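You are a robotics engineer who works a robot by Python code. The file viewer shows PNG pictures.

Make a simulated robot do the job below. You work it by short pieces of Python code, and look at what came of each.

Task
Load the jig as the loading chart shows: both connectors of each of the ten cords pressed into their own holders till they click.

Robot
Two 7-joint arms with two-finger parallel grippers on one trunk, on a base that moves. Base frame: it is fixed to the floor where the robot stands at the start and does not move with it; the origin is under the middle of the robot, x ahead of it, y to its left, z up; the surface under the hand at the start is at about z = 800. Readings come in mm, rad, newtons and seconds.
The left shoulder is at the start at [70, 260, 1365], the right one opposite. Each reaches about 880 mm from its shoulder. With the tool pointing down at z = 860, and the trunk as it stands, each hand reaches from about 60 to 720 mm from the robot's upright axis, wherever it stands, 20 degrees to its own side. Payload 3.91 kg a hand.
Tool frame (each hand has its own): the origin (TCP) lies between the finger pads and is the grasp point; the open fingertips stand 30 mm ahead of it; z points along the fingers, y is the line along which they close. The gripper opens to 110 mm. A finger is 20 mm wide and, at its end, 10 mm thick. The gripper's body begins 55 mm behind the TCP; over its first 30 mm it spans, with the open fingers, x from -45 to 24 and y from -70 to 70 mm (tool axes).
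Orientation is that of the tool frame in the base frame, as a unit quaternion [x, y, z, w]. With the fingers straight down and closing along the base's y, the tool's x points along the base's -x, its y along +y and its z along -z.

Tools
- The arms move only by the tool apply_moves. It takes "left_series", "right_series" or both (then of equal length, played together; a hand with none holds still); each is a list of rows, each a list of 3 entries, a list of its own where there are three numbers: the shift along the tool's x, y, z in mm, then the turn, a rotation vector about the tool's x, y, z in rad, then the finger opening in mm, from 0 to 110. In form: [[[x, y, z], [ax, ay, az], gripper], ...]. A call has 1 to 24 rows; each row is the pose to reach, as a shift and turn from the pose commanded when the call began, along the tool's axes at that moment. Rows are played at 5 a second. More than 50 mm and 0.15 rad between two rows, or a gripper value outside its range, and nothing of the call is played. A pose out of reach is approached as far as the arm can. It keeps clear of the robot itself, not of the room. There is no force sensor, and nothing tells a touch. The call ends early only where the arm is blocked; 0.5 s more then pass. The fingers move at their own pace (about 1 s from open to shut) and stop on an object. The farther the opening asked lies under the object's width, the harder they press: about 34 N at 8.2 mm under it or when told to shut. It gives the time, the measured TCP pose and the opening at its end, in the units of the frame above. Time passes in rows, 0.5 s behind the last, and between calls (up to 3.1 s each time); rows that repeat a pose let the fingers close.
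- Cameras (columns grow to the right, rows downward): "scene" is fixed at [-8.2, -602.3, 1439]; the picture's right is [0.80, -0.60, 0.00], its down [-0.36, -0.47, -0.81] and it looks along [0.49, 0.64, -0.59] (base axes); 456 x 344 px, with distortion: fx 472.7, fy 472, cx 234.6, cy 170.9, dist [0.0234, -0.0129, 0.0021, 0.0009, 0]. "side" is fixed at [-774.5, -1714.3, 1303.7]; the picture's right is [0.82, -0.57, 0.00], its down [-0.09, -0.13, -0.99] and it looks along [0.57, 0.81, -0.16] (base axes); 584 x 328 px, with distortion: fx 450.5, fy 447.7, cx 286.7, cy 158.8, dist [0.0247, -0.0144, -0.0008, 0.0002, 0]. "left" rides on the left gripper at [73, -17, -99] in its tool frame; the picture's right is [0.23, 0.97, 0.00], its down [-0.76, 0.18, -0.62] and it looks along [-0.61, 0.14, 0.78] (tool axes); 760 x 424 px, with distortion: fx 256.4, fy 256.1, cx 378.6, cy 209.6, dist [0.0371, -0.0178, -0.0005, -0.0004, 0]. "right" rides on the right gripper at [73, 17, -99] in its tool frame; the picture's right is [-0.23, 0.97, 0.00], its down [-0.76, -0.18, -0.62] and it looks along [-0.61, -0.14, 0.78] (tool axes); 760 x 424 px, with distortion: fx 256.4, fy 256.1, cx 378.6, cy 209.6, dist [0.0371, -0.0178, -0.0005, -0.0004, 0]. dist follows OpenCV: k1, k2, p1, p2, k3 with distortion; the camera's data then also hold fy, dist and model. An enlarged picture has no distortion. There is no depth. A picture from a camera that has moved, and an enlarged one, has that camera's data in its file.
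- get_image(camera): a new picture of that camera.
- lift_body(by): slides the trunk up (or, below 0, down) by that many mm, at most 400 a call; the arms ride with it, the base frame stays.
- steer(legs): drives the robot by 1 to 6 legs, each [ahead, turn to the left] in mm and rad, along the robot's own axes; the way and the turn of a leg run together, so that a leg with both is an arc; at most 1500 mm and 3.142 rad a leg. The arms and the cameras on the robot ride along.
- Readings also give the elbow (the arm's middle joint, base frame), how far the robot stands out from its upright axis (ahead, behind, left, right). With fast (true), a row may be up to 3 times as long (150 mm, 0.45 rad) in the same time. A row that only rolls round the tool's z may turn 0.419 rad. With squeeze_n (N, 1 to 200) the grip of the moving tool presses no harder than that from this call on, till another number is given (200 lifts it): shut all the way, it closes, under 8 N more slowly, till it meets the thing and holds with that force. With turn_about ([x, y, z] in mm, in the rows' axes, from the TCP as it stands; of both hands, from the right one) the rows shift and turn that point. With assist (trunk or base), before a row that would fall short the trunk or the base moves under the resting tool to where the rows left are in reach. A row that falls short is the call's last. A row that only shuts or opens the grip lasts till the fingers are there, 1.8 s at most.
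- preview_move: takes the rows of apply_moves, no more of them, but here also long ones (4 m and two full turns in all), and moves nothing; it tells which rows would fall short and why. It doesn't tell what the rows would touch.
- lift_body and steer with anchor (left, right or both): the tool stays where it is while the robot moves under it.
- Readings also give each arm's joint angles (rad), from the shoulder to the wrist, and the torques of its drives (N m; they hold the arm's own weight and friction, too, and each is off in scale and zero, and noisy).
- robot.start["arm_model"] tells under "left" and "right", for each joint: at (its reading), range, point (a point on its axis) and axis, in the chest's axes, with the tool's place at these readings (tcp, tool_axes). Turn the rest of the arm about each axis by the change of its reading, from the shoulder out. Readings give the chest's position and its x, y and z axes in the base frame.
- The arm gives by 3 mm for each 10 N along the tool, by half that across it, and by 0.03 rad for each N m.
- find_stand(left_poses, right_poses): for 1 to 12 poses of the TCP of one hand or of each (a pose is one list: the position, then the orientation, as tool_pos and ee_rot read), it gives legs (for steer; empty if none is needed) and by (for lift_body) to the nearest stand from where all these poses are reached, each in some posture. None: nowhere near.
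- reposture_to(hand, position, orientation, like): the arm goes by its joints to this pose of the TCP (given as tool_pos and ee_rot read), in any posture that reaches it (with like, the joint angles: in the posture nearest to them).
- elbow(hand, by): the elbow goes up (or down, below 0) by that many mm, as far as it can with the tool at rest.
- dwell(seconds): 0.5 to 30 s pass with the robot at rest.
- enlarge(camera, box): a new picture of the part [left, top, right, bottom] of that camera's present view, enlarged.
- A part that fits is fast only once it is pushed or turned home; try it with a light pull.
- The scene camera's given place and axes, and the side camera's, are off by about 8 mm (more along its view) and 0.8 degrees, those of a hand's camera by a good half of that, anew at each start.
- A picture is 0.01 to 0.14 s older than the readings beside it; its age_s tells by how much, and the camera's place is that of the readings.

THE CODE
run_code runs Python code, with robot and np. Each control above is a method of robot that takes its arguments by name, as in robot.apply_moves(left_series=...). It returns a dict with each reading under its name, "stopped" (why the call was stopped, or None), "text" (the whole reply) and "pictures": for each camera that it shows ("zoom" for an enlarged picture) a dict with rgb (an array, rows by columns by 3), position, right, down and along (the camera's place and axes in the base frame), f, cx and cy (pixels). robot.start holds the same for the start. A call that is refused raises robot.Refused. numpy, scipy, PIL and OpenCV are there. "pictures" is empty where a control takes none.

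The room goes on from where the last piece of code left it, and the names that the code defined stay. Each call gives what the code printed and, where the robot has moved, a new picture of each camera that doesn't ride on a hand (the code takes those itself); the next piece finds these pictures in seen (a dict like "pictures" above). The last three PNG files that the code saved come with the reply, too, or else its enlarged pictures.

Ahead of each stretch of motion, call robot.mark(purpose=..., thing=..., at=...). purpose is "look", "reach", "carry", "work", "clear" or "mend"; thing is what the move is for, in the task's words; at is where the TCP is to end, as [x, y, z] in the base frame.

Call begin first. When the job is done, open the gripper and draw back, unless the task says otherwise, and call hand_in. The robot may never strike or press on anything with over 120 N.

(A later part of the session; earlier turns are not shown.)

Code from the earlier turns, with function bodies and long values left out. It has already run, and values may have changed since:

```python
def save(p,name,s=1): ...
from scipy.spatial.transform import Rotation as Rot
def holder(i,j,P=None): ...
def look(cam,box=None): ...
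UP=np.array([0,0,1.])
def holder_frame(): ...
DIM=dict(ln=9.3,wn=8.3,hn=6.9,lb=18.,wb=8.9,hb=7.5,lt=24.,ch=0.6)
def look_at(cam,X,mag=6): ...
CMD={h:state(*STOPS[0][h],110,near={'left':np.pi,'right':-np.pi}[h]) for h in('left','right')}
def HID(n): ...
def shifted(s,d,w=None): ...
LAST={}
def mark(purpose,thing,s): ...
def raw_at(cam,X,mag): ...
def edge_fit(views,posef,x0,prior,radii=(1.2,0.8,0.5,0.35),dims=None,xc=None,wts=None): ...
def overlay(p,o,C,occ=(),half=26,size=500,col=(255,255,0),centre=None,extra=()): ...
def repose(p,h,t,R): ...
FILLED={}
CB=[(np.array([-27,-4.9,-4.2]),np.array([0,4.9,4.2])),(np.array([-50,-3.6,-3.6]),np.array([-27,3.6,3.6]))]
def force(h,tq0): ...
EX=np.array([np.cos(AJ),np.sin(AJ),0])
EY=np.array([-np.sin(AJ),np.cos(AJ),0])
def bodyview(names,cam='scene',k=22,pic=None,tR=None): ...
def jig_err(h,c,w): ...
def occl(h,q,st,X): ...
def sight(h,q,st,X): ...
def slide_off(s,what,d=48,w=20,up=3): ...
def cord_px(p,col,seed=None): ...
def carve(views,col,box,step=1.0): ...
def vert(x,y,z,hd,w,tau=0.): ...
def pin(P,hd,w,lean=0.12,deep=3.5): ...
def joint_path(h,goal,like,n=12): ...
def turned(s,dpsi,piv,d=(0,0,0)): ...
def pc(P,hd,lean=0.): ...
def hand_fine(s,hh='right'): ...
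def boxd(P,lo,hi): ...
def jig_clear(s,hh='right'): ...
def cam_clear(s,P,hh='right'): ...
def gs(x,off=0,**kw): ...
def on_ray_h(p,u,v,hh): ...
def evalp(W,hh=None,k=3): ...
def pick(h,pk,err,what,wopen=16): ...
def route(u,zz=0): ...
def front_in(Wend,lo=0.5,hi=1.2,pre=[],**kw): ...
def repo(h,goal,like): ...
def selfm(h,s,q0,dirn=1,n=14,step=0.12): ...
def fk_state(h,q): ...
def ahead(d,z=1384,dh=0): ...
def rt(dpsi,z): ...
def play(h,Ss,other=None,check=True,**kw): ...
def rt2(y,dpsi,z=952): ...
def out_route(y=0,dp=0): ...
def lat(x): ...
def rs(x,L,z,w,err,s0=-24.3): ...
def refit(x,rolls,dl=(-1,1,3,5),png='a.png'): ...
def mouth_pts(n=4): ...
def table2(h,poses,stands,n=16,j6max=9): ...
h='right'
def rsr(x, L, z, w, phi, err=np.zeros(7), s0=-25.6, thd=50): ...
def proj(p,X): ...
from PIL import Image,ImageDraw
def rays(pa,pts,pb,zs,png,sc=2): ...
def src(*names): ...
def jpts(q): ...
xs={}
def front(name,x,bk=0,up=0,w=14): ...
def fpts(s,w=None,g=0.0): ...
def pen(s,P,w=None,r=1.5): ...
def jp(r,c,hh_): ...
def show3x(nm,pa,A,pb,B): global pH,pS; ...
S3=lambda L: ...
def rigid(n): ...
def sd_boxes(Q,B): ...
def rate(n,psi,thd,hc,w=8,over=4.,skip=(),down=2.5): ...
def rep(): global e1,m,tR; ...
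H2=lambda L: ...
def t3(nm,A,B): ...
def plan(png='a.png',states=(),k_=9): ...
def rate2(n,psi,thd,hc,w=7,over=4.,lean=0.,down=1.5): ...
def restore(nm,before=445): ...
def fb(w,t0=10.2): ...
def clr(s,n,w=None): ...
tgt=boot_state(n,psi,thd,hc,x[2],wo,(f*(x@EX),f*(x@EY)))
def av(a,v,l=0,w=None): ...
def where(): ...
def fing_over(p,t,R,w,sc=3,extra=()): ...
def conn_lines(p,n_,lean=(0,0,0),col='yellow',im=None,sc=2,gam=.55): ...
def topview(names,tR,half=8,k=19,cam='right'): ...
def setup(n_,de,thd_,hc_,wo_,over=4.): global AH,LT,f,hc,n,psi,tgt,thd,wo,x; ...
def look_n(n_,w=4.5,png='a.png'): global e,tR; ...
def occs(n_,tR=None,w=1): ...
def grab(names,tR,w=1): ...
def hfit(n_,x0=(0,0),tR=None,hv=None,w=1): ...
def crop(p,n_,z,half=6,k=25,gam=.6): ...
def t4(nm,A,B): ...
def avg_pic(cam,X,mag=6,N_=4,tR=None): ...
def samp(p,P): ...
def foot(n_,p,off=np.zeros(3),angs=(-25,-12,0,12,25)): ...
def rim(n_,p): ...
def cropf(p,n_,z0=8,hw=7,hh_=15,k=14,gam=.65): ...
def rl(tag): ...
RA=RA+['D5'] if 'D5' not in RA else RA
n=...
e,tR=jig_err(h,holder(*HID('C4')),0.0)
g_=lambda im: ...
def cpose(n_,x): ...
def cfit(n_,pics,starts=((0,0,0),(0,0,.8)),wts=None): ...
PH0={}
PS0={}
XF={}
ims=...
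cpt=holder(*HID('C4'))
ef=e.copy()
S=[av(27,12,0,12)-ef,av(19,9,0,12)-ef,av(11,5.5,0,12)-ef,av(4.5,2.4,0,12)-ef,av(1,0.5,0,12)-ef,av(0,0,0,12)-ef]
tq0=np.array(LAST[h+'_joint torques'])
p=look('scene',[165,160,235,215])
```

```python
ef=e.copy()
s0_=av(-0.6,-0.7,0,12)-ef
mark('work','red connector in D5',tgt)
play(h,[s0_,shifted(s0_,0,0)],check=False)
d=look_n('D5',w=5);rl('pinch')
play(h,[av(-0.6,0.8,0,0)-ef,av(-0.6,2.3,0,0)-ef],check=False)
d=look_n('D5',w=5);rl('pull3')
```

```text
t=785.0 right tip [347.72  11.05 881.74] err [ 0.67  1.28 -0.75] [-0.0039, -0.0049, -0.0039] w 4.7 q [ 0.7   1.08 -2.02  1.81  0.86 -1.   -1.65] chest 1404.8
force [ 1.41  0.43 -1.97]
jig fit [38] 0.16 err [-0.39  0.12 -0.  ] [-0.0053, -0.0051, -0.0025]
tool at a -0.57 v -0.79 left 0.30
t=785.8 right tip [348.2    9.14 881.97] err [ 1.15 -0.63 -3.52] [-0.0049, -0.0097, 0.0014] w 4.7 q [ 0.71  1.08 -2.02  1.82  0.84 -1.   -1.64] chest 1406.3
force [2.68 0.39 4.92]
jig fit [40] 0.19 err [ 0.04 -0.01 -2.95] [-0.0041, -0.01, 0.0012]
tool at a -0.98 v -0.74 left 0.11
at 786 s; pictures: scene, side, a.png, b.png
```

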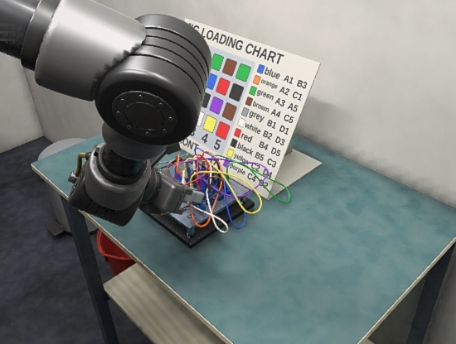

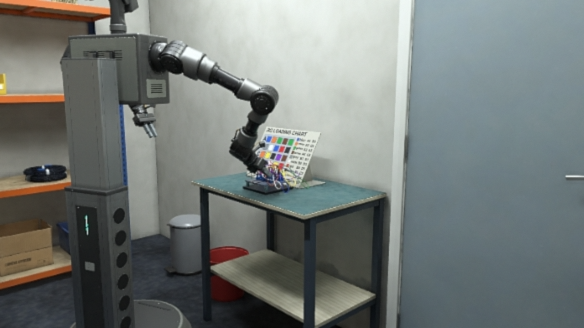

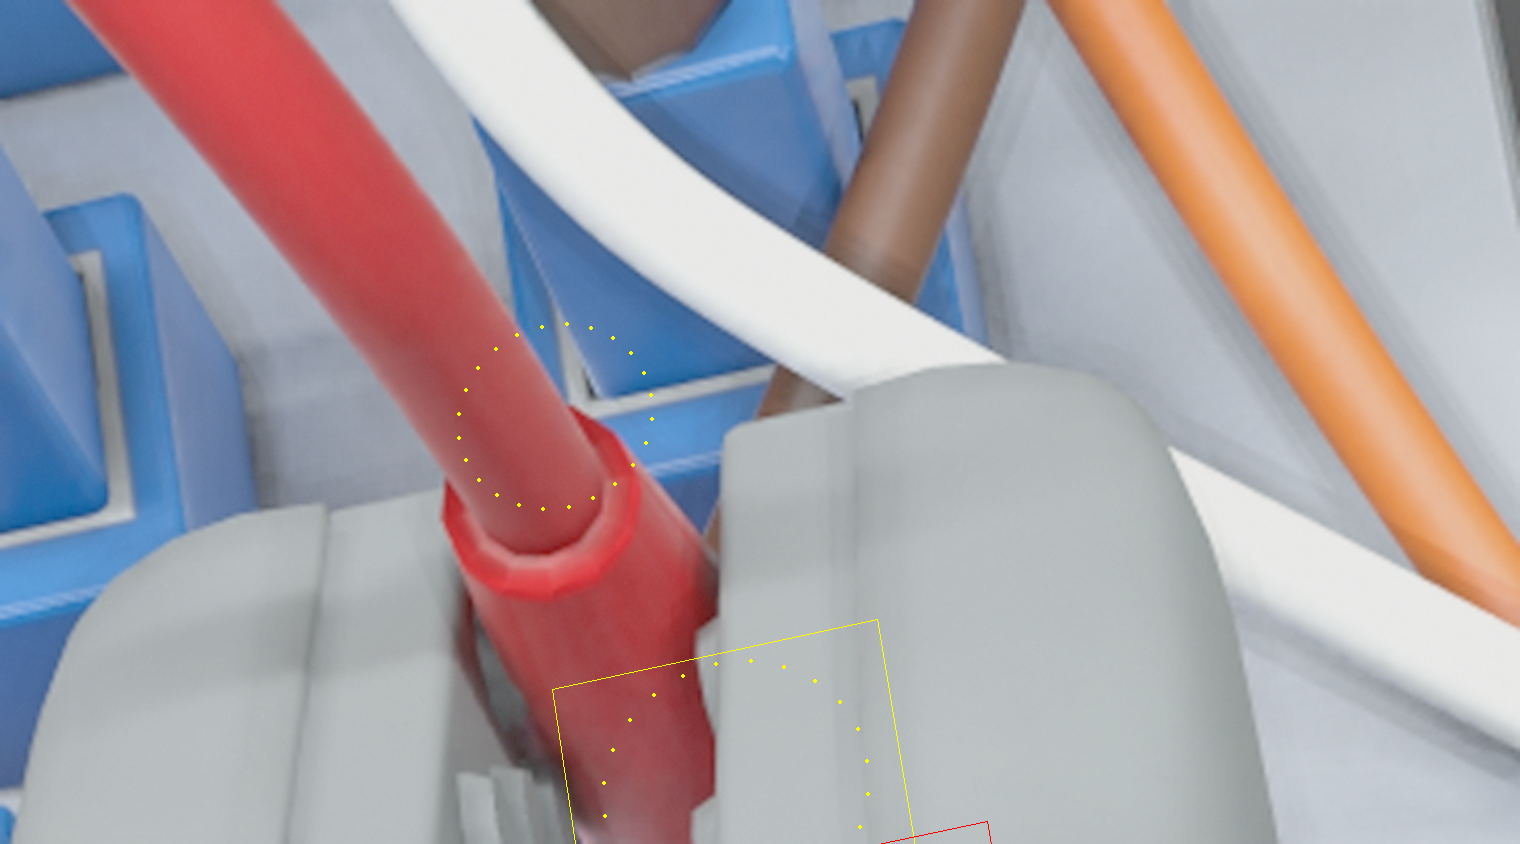

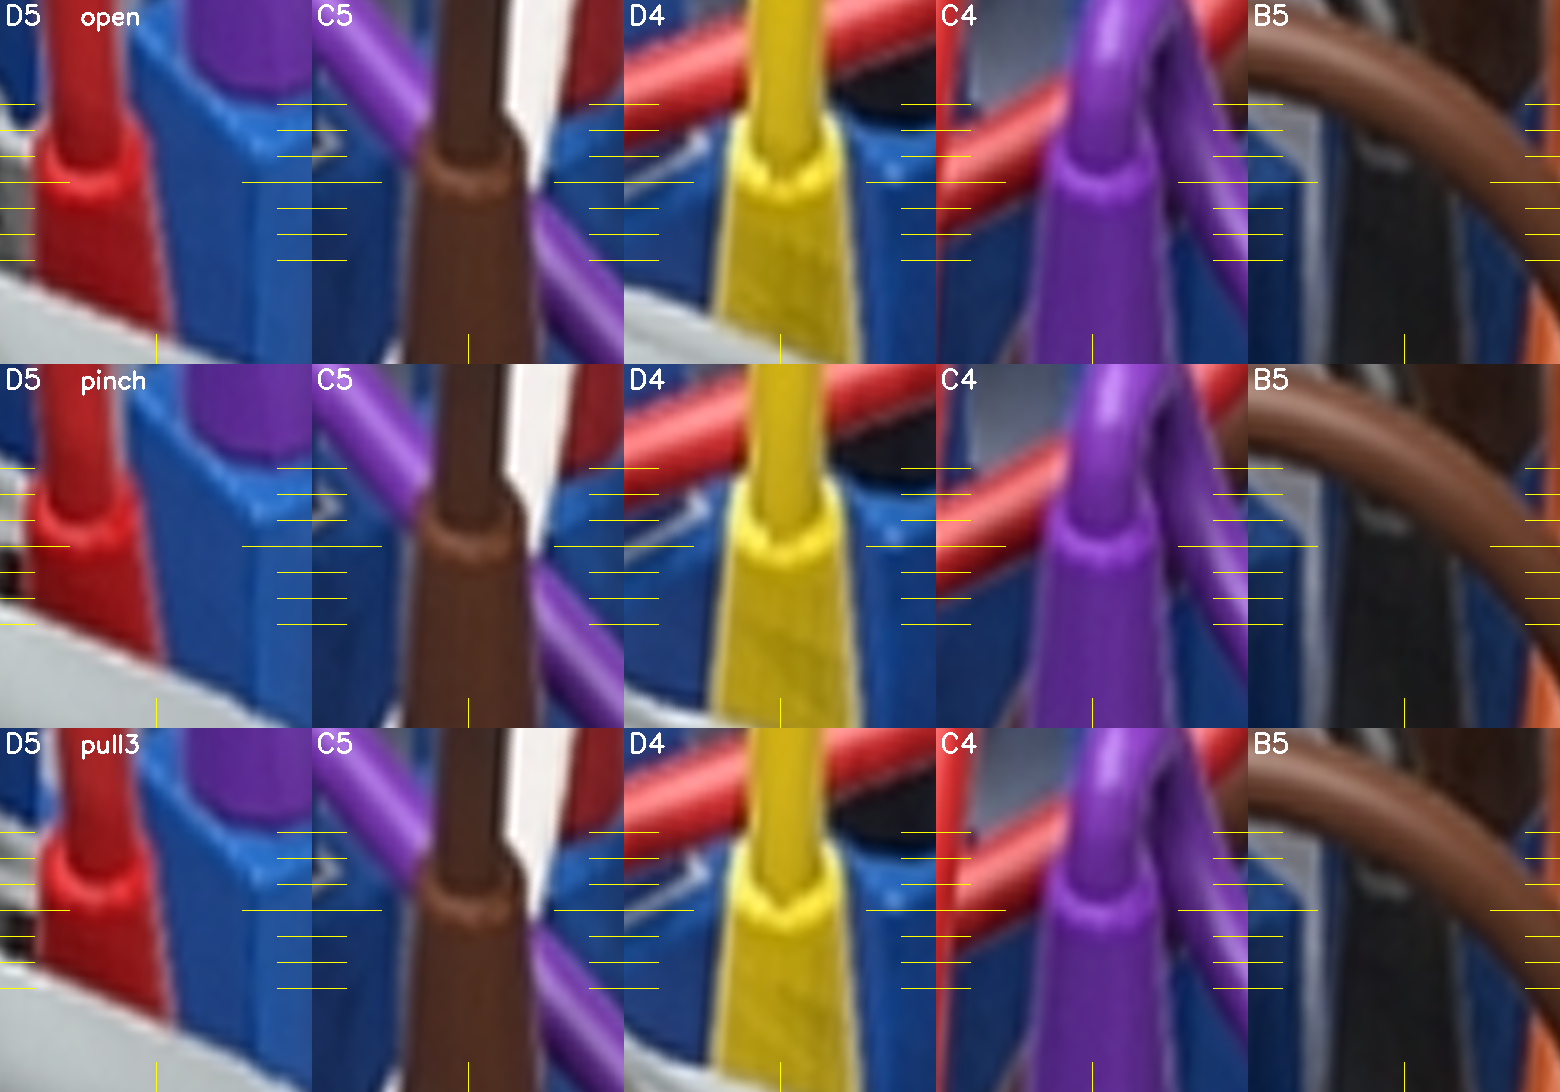

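```python
play(h,[av(-2.0,2.3,-0.2,0)-ef,av(-3.0,2.5,-0.3,0)-ef,av(-3.0,3.6,-0.3,0)-ef],check=False)
d=look_n('D5',w=5);rl('upright pull4.3')
```

```text
t=786.5 right tip [350.12   9.96 882.78] err [ 0.64  0.18 -4.01] [-0.0045, -0.0095, 0.0014] w 4.7 q [ 0.71  1.09 -2.02  1.82  0.83 -1.   -1.63] chest 1406.5
force [3.53 0.67 6.02]
jig fit [40] 0.15 err [-0.51 -0.33 -3.43] [-0.0048, -0.0098, 0.0033]
tool at a -2.79 v 0.08 left -0.43
at 787 s; pictures: scene, side, a.png, b.png
```

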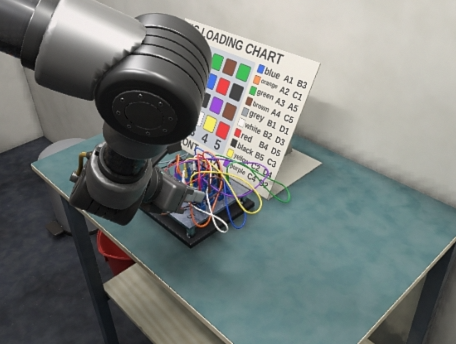

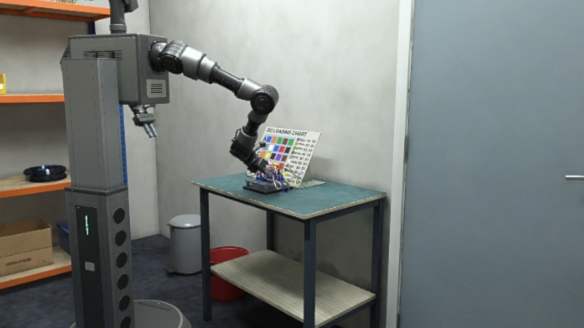

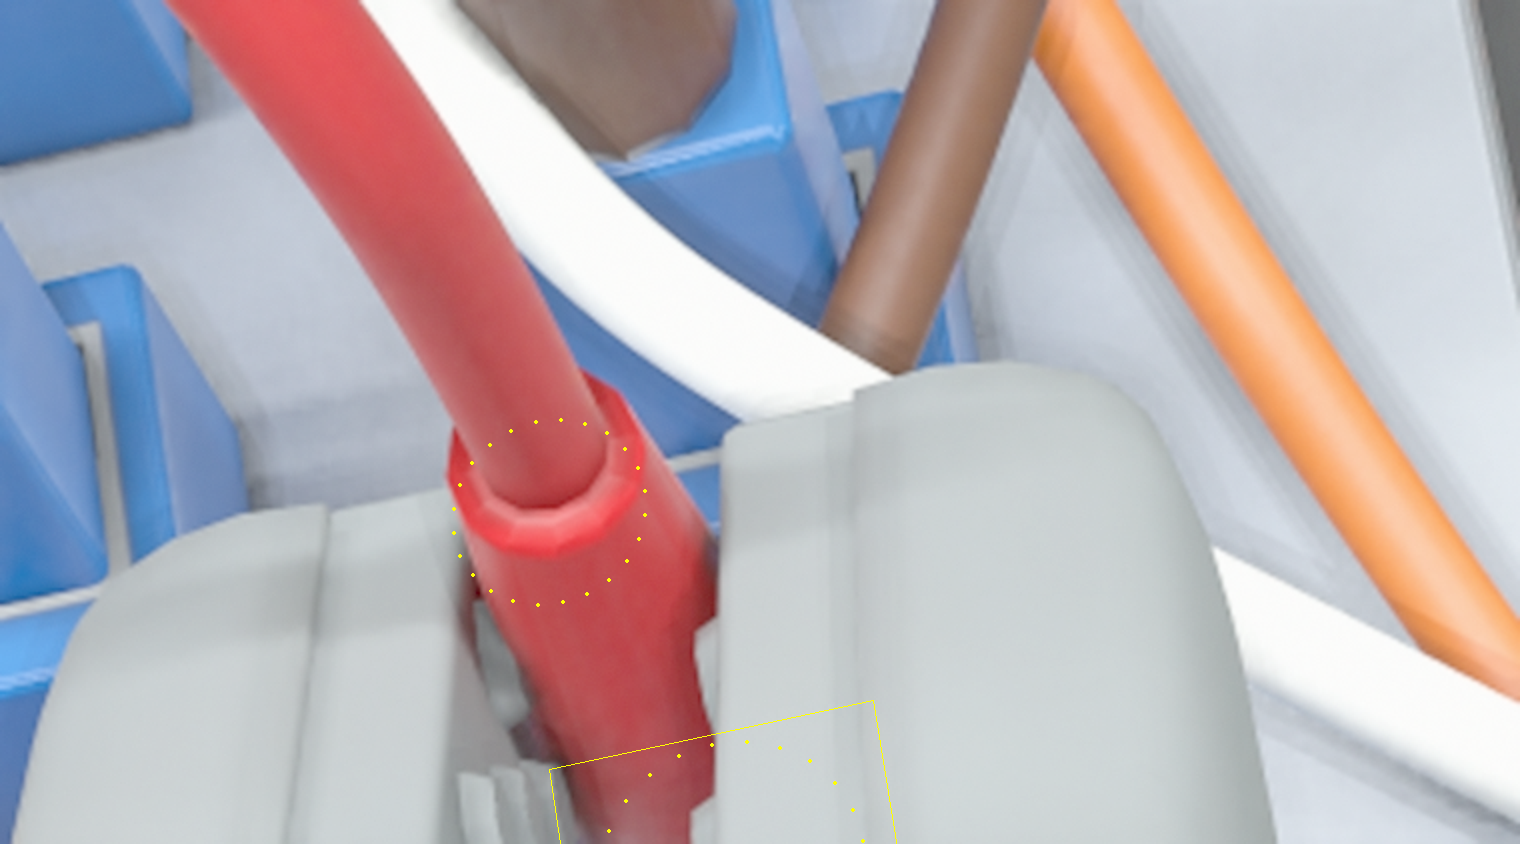

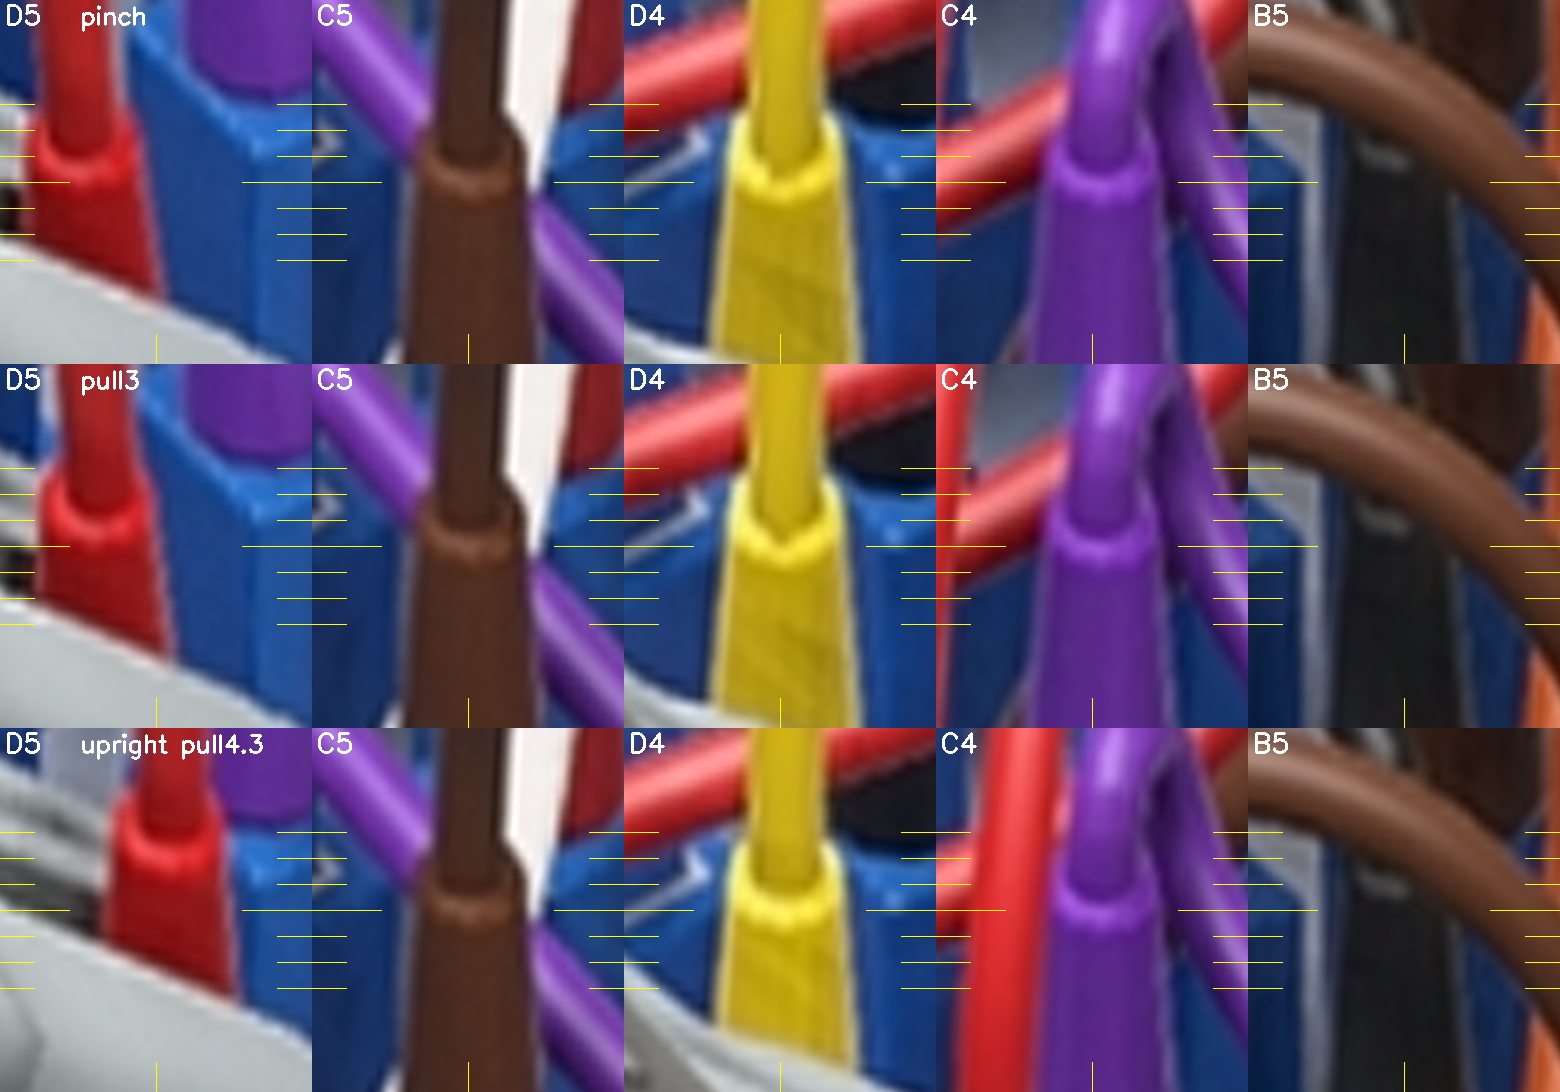

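```python
play(h,[av(-3.0,5.0,-0.1,0)-ef,av(-3.0,6.2,-0.1,0)-ef],check=False)
d=look_n('D5',w=5);rl('lift')
```

```text
t=788.1 right tip [349.23  11.42 890.25] err [-0.22  1.44  0.86] [-0.0032, 0.0026, 0.002] w 4.7 q [ 0.71  1.09 -2.02  1.83  0.87 -1.   -1.66] chest 1404.3
force [ 2.05  1.22 -5.67]
jig fit [35] 0.17 err [-1.13 -0.31  0.58] [-0.0057, 0.0025, 0.0032]
tool at a -2.18 v 6.69 left -0.13
at 788 s; pictures: scene, side, a.png, b.png
```

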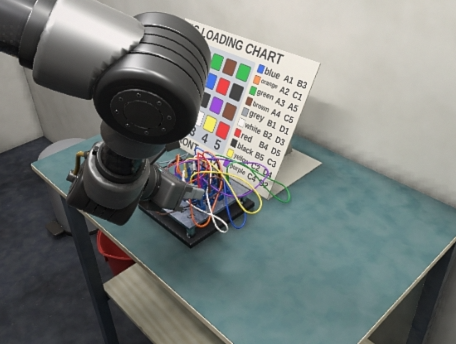

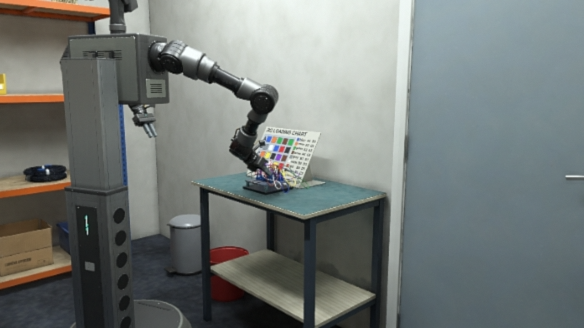

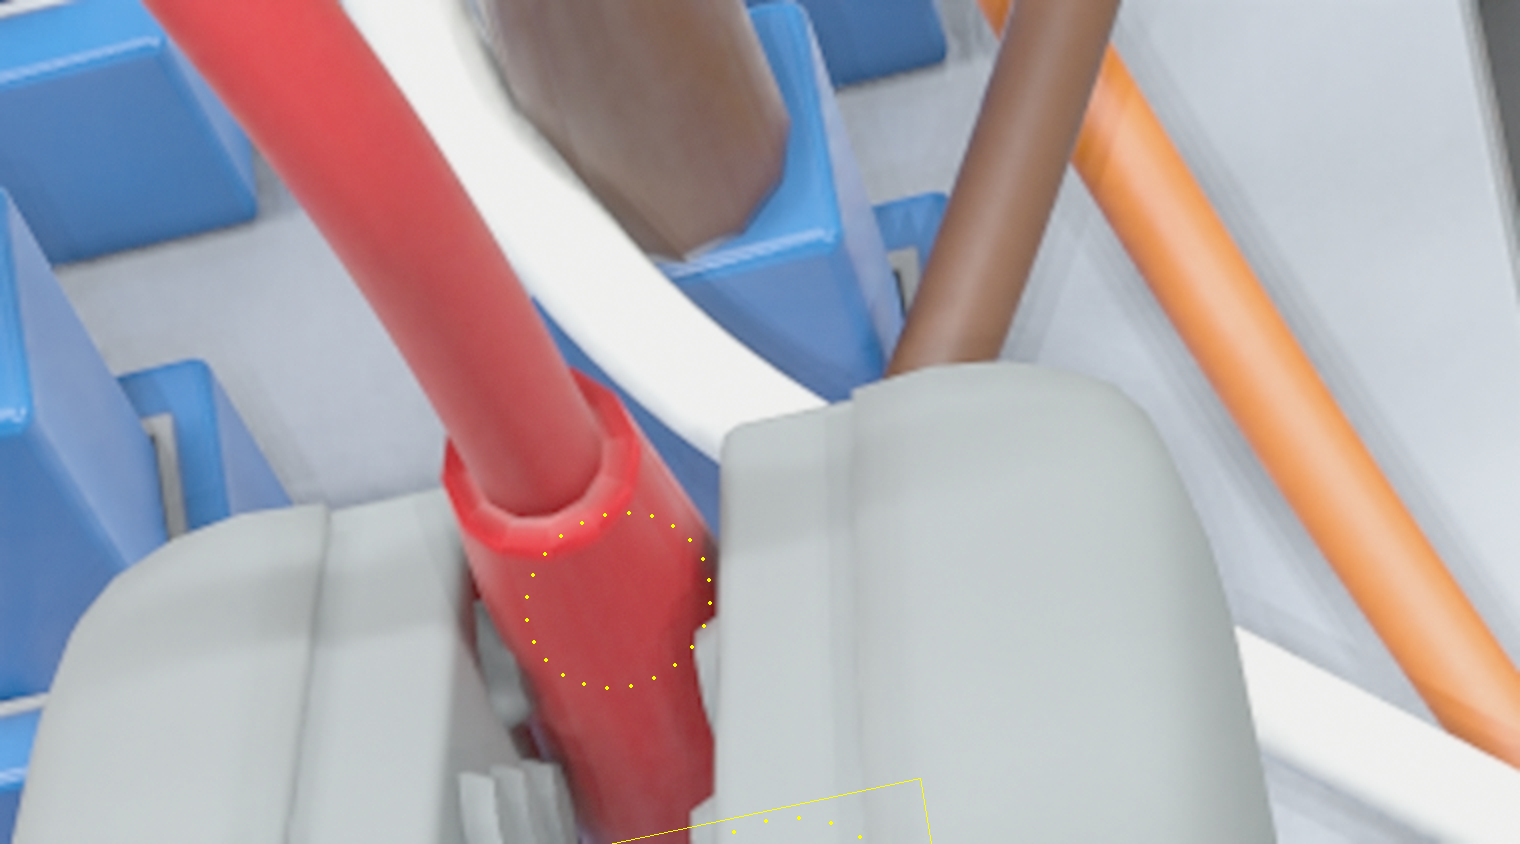

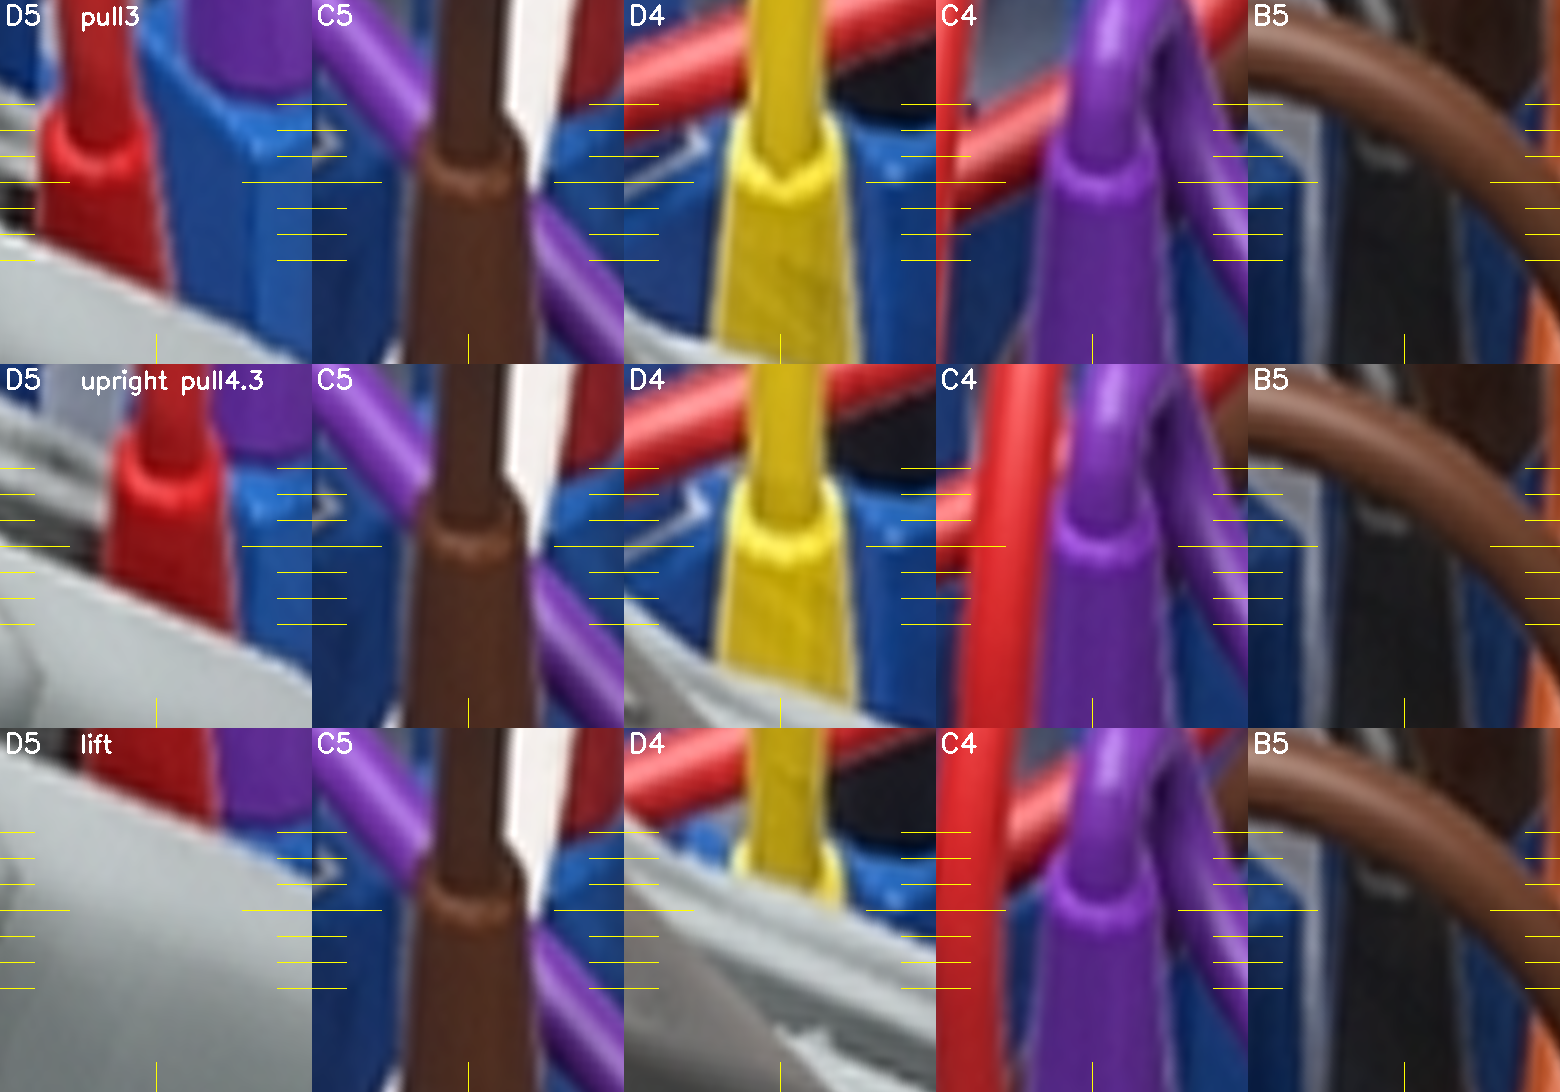

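```python
Image.fromarray(np.hstack([bodyview(['D5']),bodyview(['D5'],cam='side'),bodyview(['D5'],cam='right',tR=tR)])).save('a.png')
p=look('scene',[165,160,235,215]);save(p,'c.png',2)
```

```text
at 788 s; pictures: a.png, c.png
```

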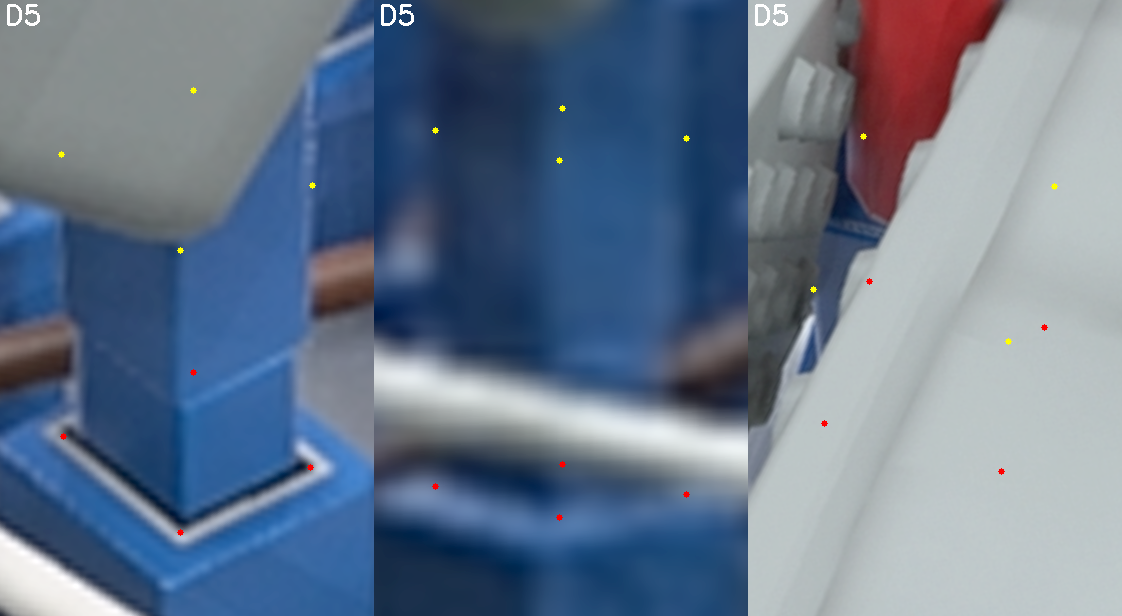

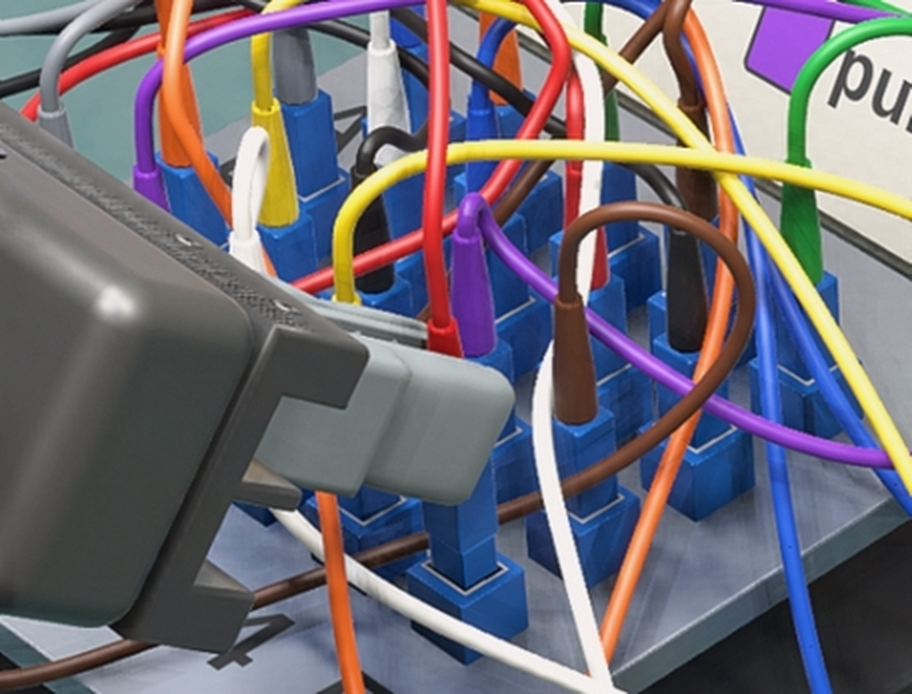

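```python
LOG=[]
def stepv(vs,a=-3.0,l=-0.1,tag=None):
    global e,tR
    play(h,[av(a,v,l,0)-ef for v in vs],check=False)
    F=force(h,tq0);e,tR=jig_err(h,cpt,5);d=where();LOG.append((vs[-1],d[2],F[2]));print('cmd %.1f tool %.2f lag %.2f Fz %.1f'%(vs[-1],d[2],d[2]-vs[-1],F[2]))
    BV.append(bodyview([n]));rl(tag or 'v%.1f'%vs[-1]);return d
BV=[]
for vs in([4.2,2.2],[0.0],[-2.0]):
    d=stepv(vs)
Image.fromarray(np.hstack(BV)).save('a.png')
```

```text
t=788.7 right tip [348.9   11.39 886.97] err [-0.55  1.41  1.58] [-0.0056, 0.0064, 0.0023] w 4.7 q [ 0.7   1.08 -2.02  1.82  0.87 -1.   -1.66] chest 1404.4
jig fit [34] 0.15 err [-1.38 -0.3   2.37] [-0.0062, 0.0067, 0.0031]
tool at a -1.93 v 4.48 left -0.10
cmd 2.2 tool 4.48 lag 2.28 Fz -10.8
t=789.1 right tip [349.23  11.08 886.91] err [-0.22  1.1   3.72] [-0.0056, 0.0088, 0.0026] w 4.7 q [ 0.7   1.08 -2.02  1.81  0.88 -1.   -1.66] chest 1404.4
jig fit [32] 0.14 err [-1.23 -0.09  3.64] [-0.0078, 0.0082, 0.003]
tool at a -2.11 v 3.55 left 0.10
cmd 0.0 tool 3.55 lag 3.55 Fz -12.4
t=789.6 right tip [348.86  10.68 883.72] err [-0.59  0.7   2.53] [-0.0037, 0.0067, 0.0043] w 4.7 q [ 0.7   1.08 -2.02  1.8   0.88 -0.99 -1.66] chest 1404.3
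jig fit [37] 0.13 err [-1.19 -0.14  2.49] [-0.0052, 0.0067, 0.0048]
tool at a -2.15 v 0.40 left 0.04
cmd -2.0 tool 0.40 lag 2.40 Fz -9.4
at 790 s; pictures: scene, side, b.png, a.png
```

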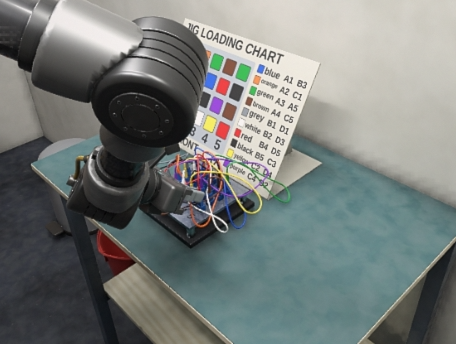

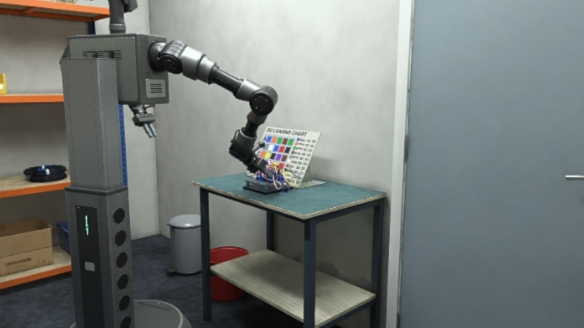

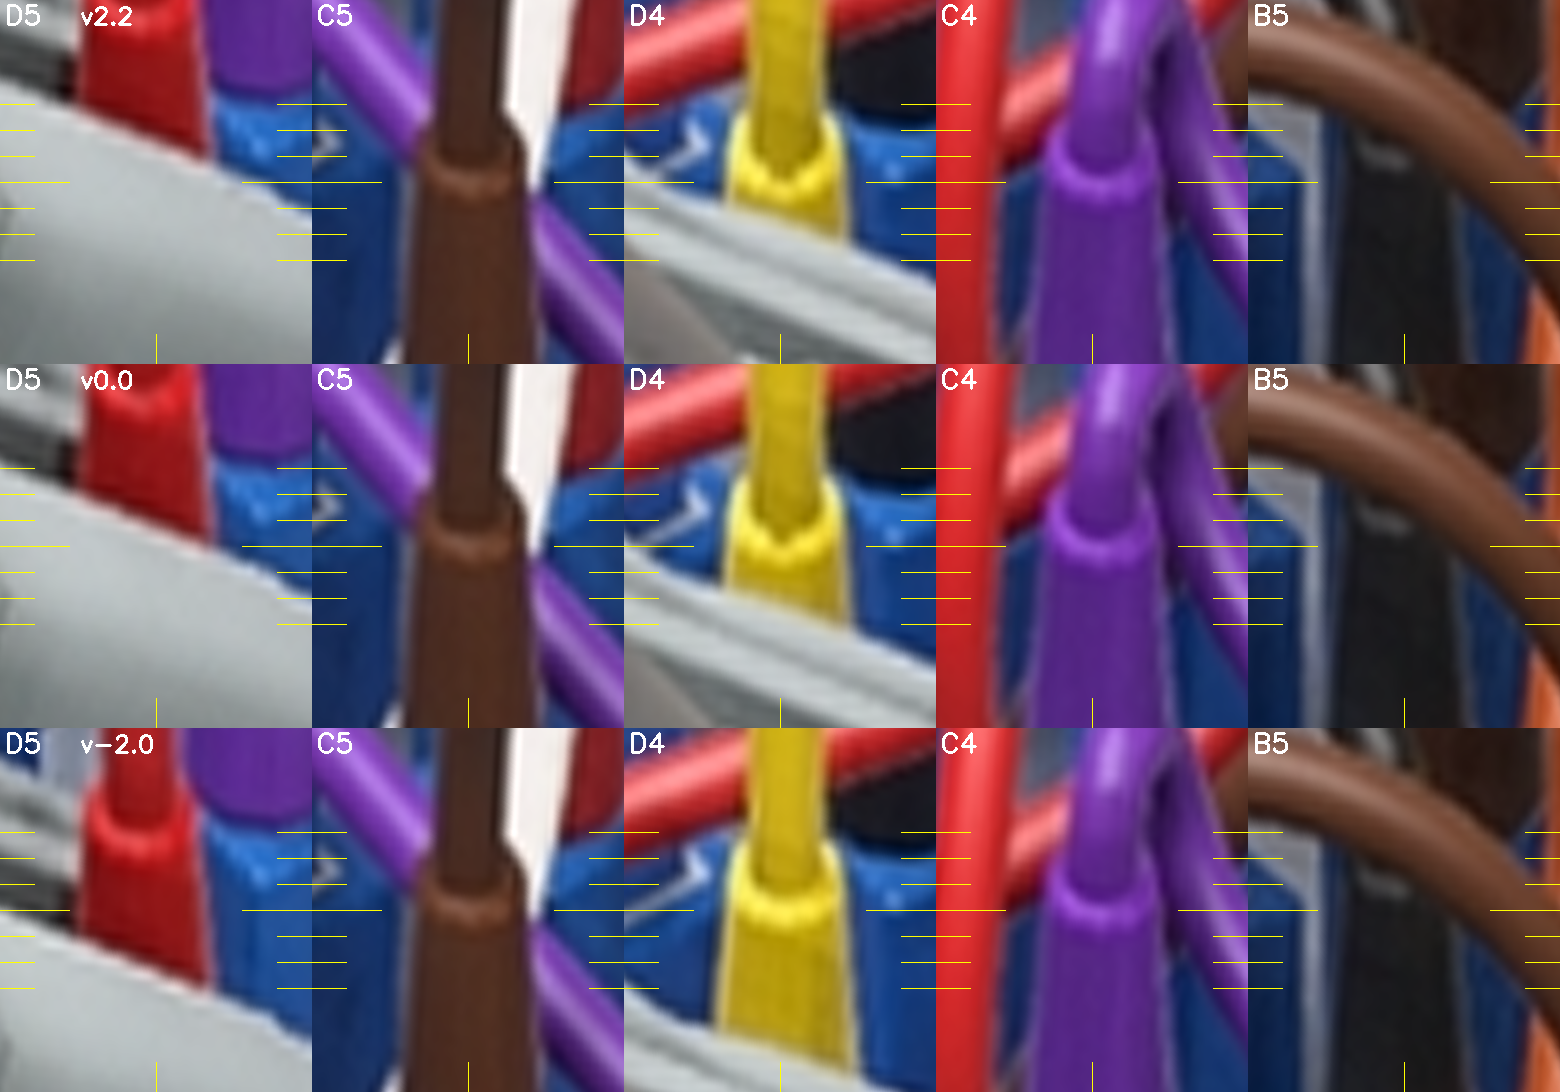

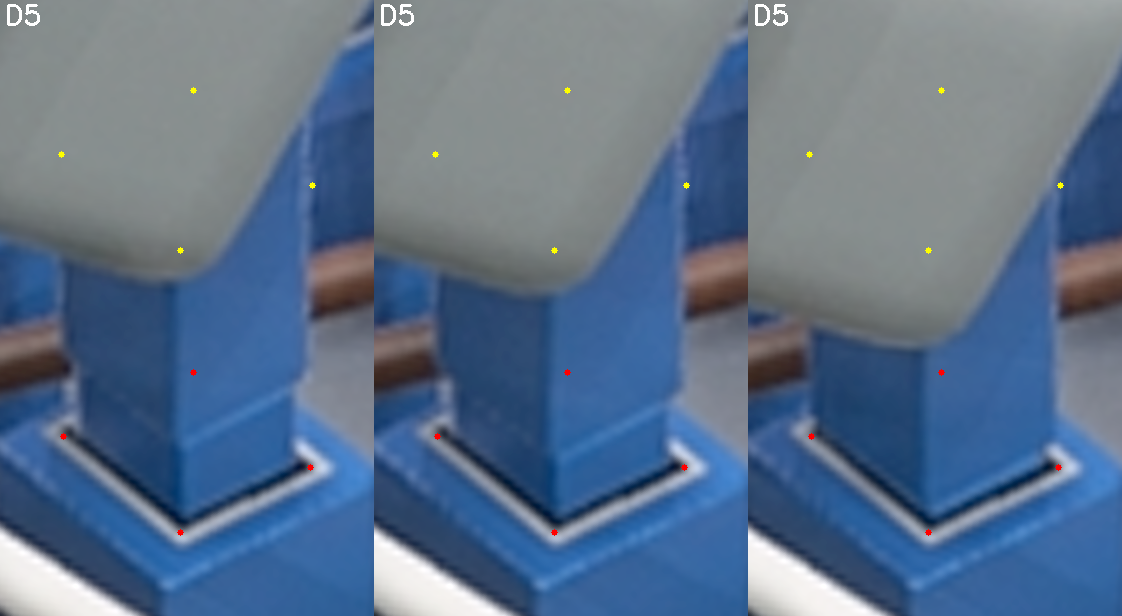

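```python
BV=[]
for vs in([-4.2],[-6.5],[-9.0,-11.0]):
    d=stepv(vs,a=-3.4)
Image.fromarray(np.hstack(BV)).save('a.png')
```

```text
t=790.1 right tip [349.49  10.83 882.66] err [-0.35  0.8   3.68] [-0.0063, 0.0093, 0.0039] w 4.7 q [ 0.7   1.07 -2.02  1.79  0.87 -0.99 -1.65] chest 1404.4
jig fit [36] 0.14 err [-1.29 -0.05  3.07] [-0.0068, 0.0091, 0.004]
tool at a -2.45 v -1.22 left 0.14
cmd -4.2 tool -1.22 lag 2.98 Fz -13.4
t=790.4 right tip [349.07   9.61 882.89] err [-0.77 -0.42  6.2 ] [-0.0063, 0.0114, 0.0043] w 4.7 q [ 0.69  1.07 -2.02  1.79  0.88 -0.99 -1.65] chest 1405.3
jig fit [38] 0.14 err [-1.19 -0.1   5.22] [-0.007, 0.0111, 0.0055]
tool at a -2.55 v -1.37 left 0.08
cmd -6.5 tool -1.37 lag 5.13 Fz -16.8
t=791.0 right tip [350.39  10.48 881.45] err [0.54 0.45 9.26] [-0.0081, 0.0255, 0.0068] w 4.7 q [ 0.68  1.06 -2.02  1.77  0.91 -0.98 -1.66] chest 1406.4
jig fit [35] 0.17 err [-0.95 -0.16  8.91] [-0.0102, 0.0246, 0.0074]
tool at a -2.78 v -2.18 left -0.01
cmd -11.0 tool -2.18 lag 8.82 Fz -26.4
at 791 s; pictures: scene, side, b.png, a.png
```

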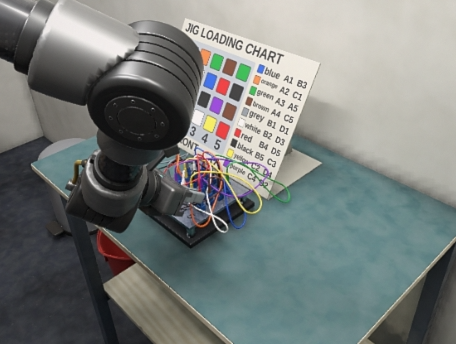

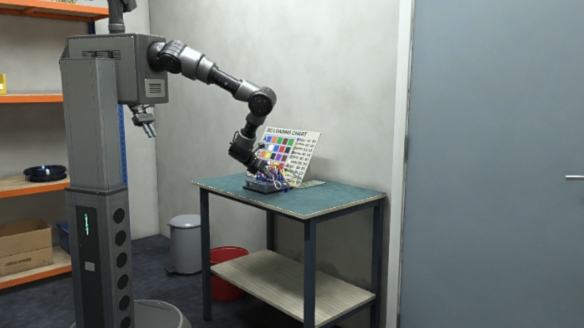

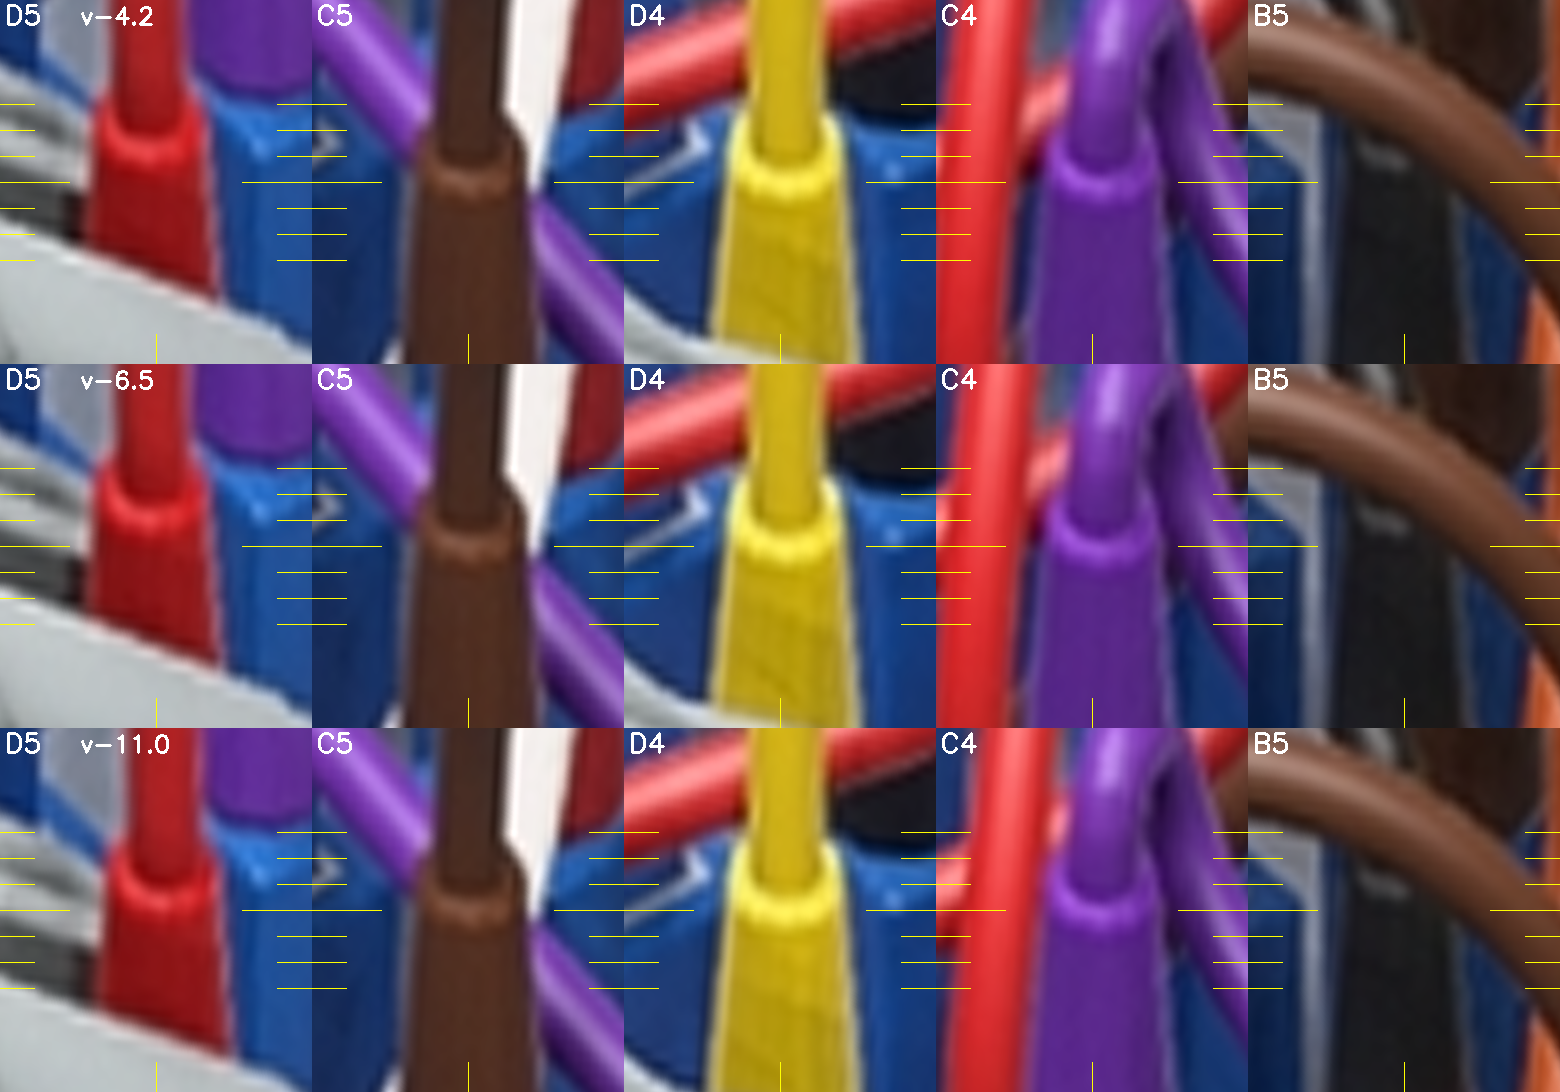

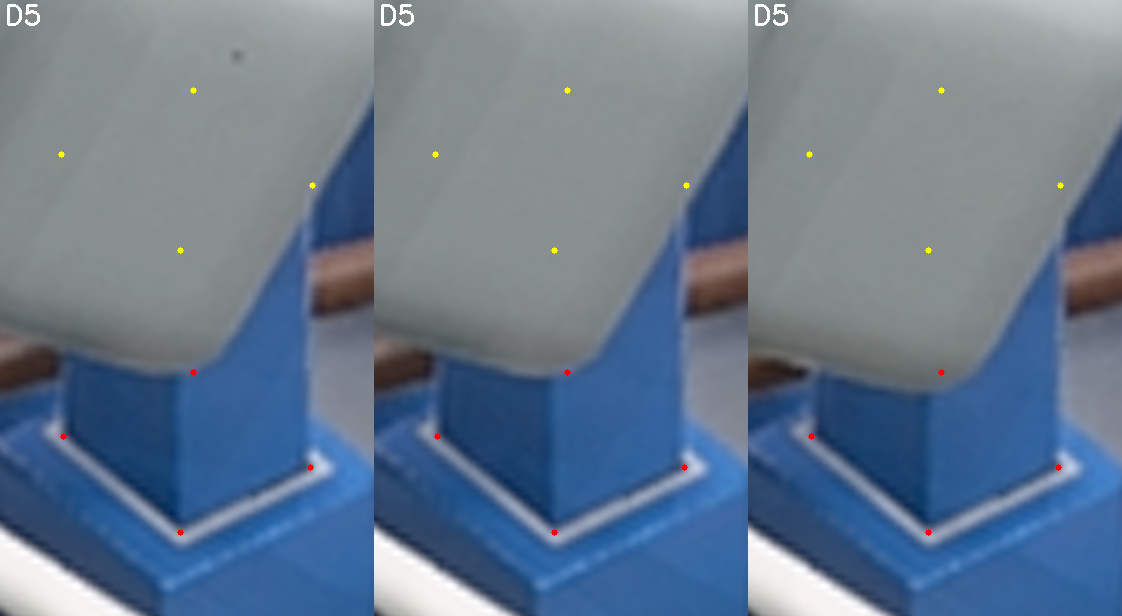

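```python
BV=[]
for vs in([-13.2],[-15.5],[-18.0]):
    d=stepv(vs,a=-3.1)
Image.fromarray(np.hstack(BV)).save('a.png')
```

```text
t=791.6 right tip [349.49  10.96 879.99] err [-0.05  0.96 10.  ] [-0.009, 0.0246, 0.0064] w 4.8 q [ 0.68  1.05 -2.02  1.77  0.91 -0.99 -1.66] chest 1406.3
jig fit [37] 0.13 err [-1.28 -0.01  8.97] [-0.0108, 0.025, 0.0068]
tool at a -2.17 v -4.31 left 0.18
cmd -13.2 tool -4.31 lag 8.89 Fz -25.2
t=792.1 right tip [348.75   9.62 877.33] err [-0.79 -0.37  9.64] [-0.0108, 0.027, 0.0066] w 4.8 q [ 0.68  1.05 -2.02  1.76  0.91 -0.98 -1.66] chest 1406.3
jig fit [38] 0.13 err [-1.92 -0.08  9.42] [-0.0105, 0.0268, 0.007]
tool at a -1.52 v -6.17 left 0.20
cmd -15.5 tool -6.17 lag 9.33 Fz -26.8
t=792.7 right tip [348.88  10.21 875.73] err [-0.67  0.22 10.55] [-0.0084, 0.0259, 0.0049] w 4.8 q [ 0.7   1.04 -2.06  1.76  0.92 -0.99 -1.64] chest 1404.0
jig fit [43] 0.18 err [-2.06 -0.22 10.16] [-0.0092, 0.0263, 0.0066]
tool at a -1.37 v -7.93 left 0.08
cmd -18.0 tool -7.93 lag 10.07 Fz -29.8
at 793 s; pictures: scene, side, b.png, a.png
```

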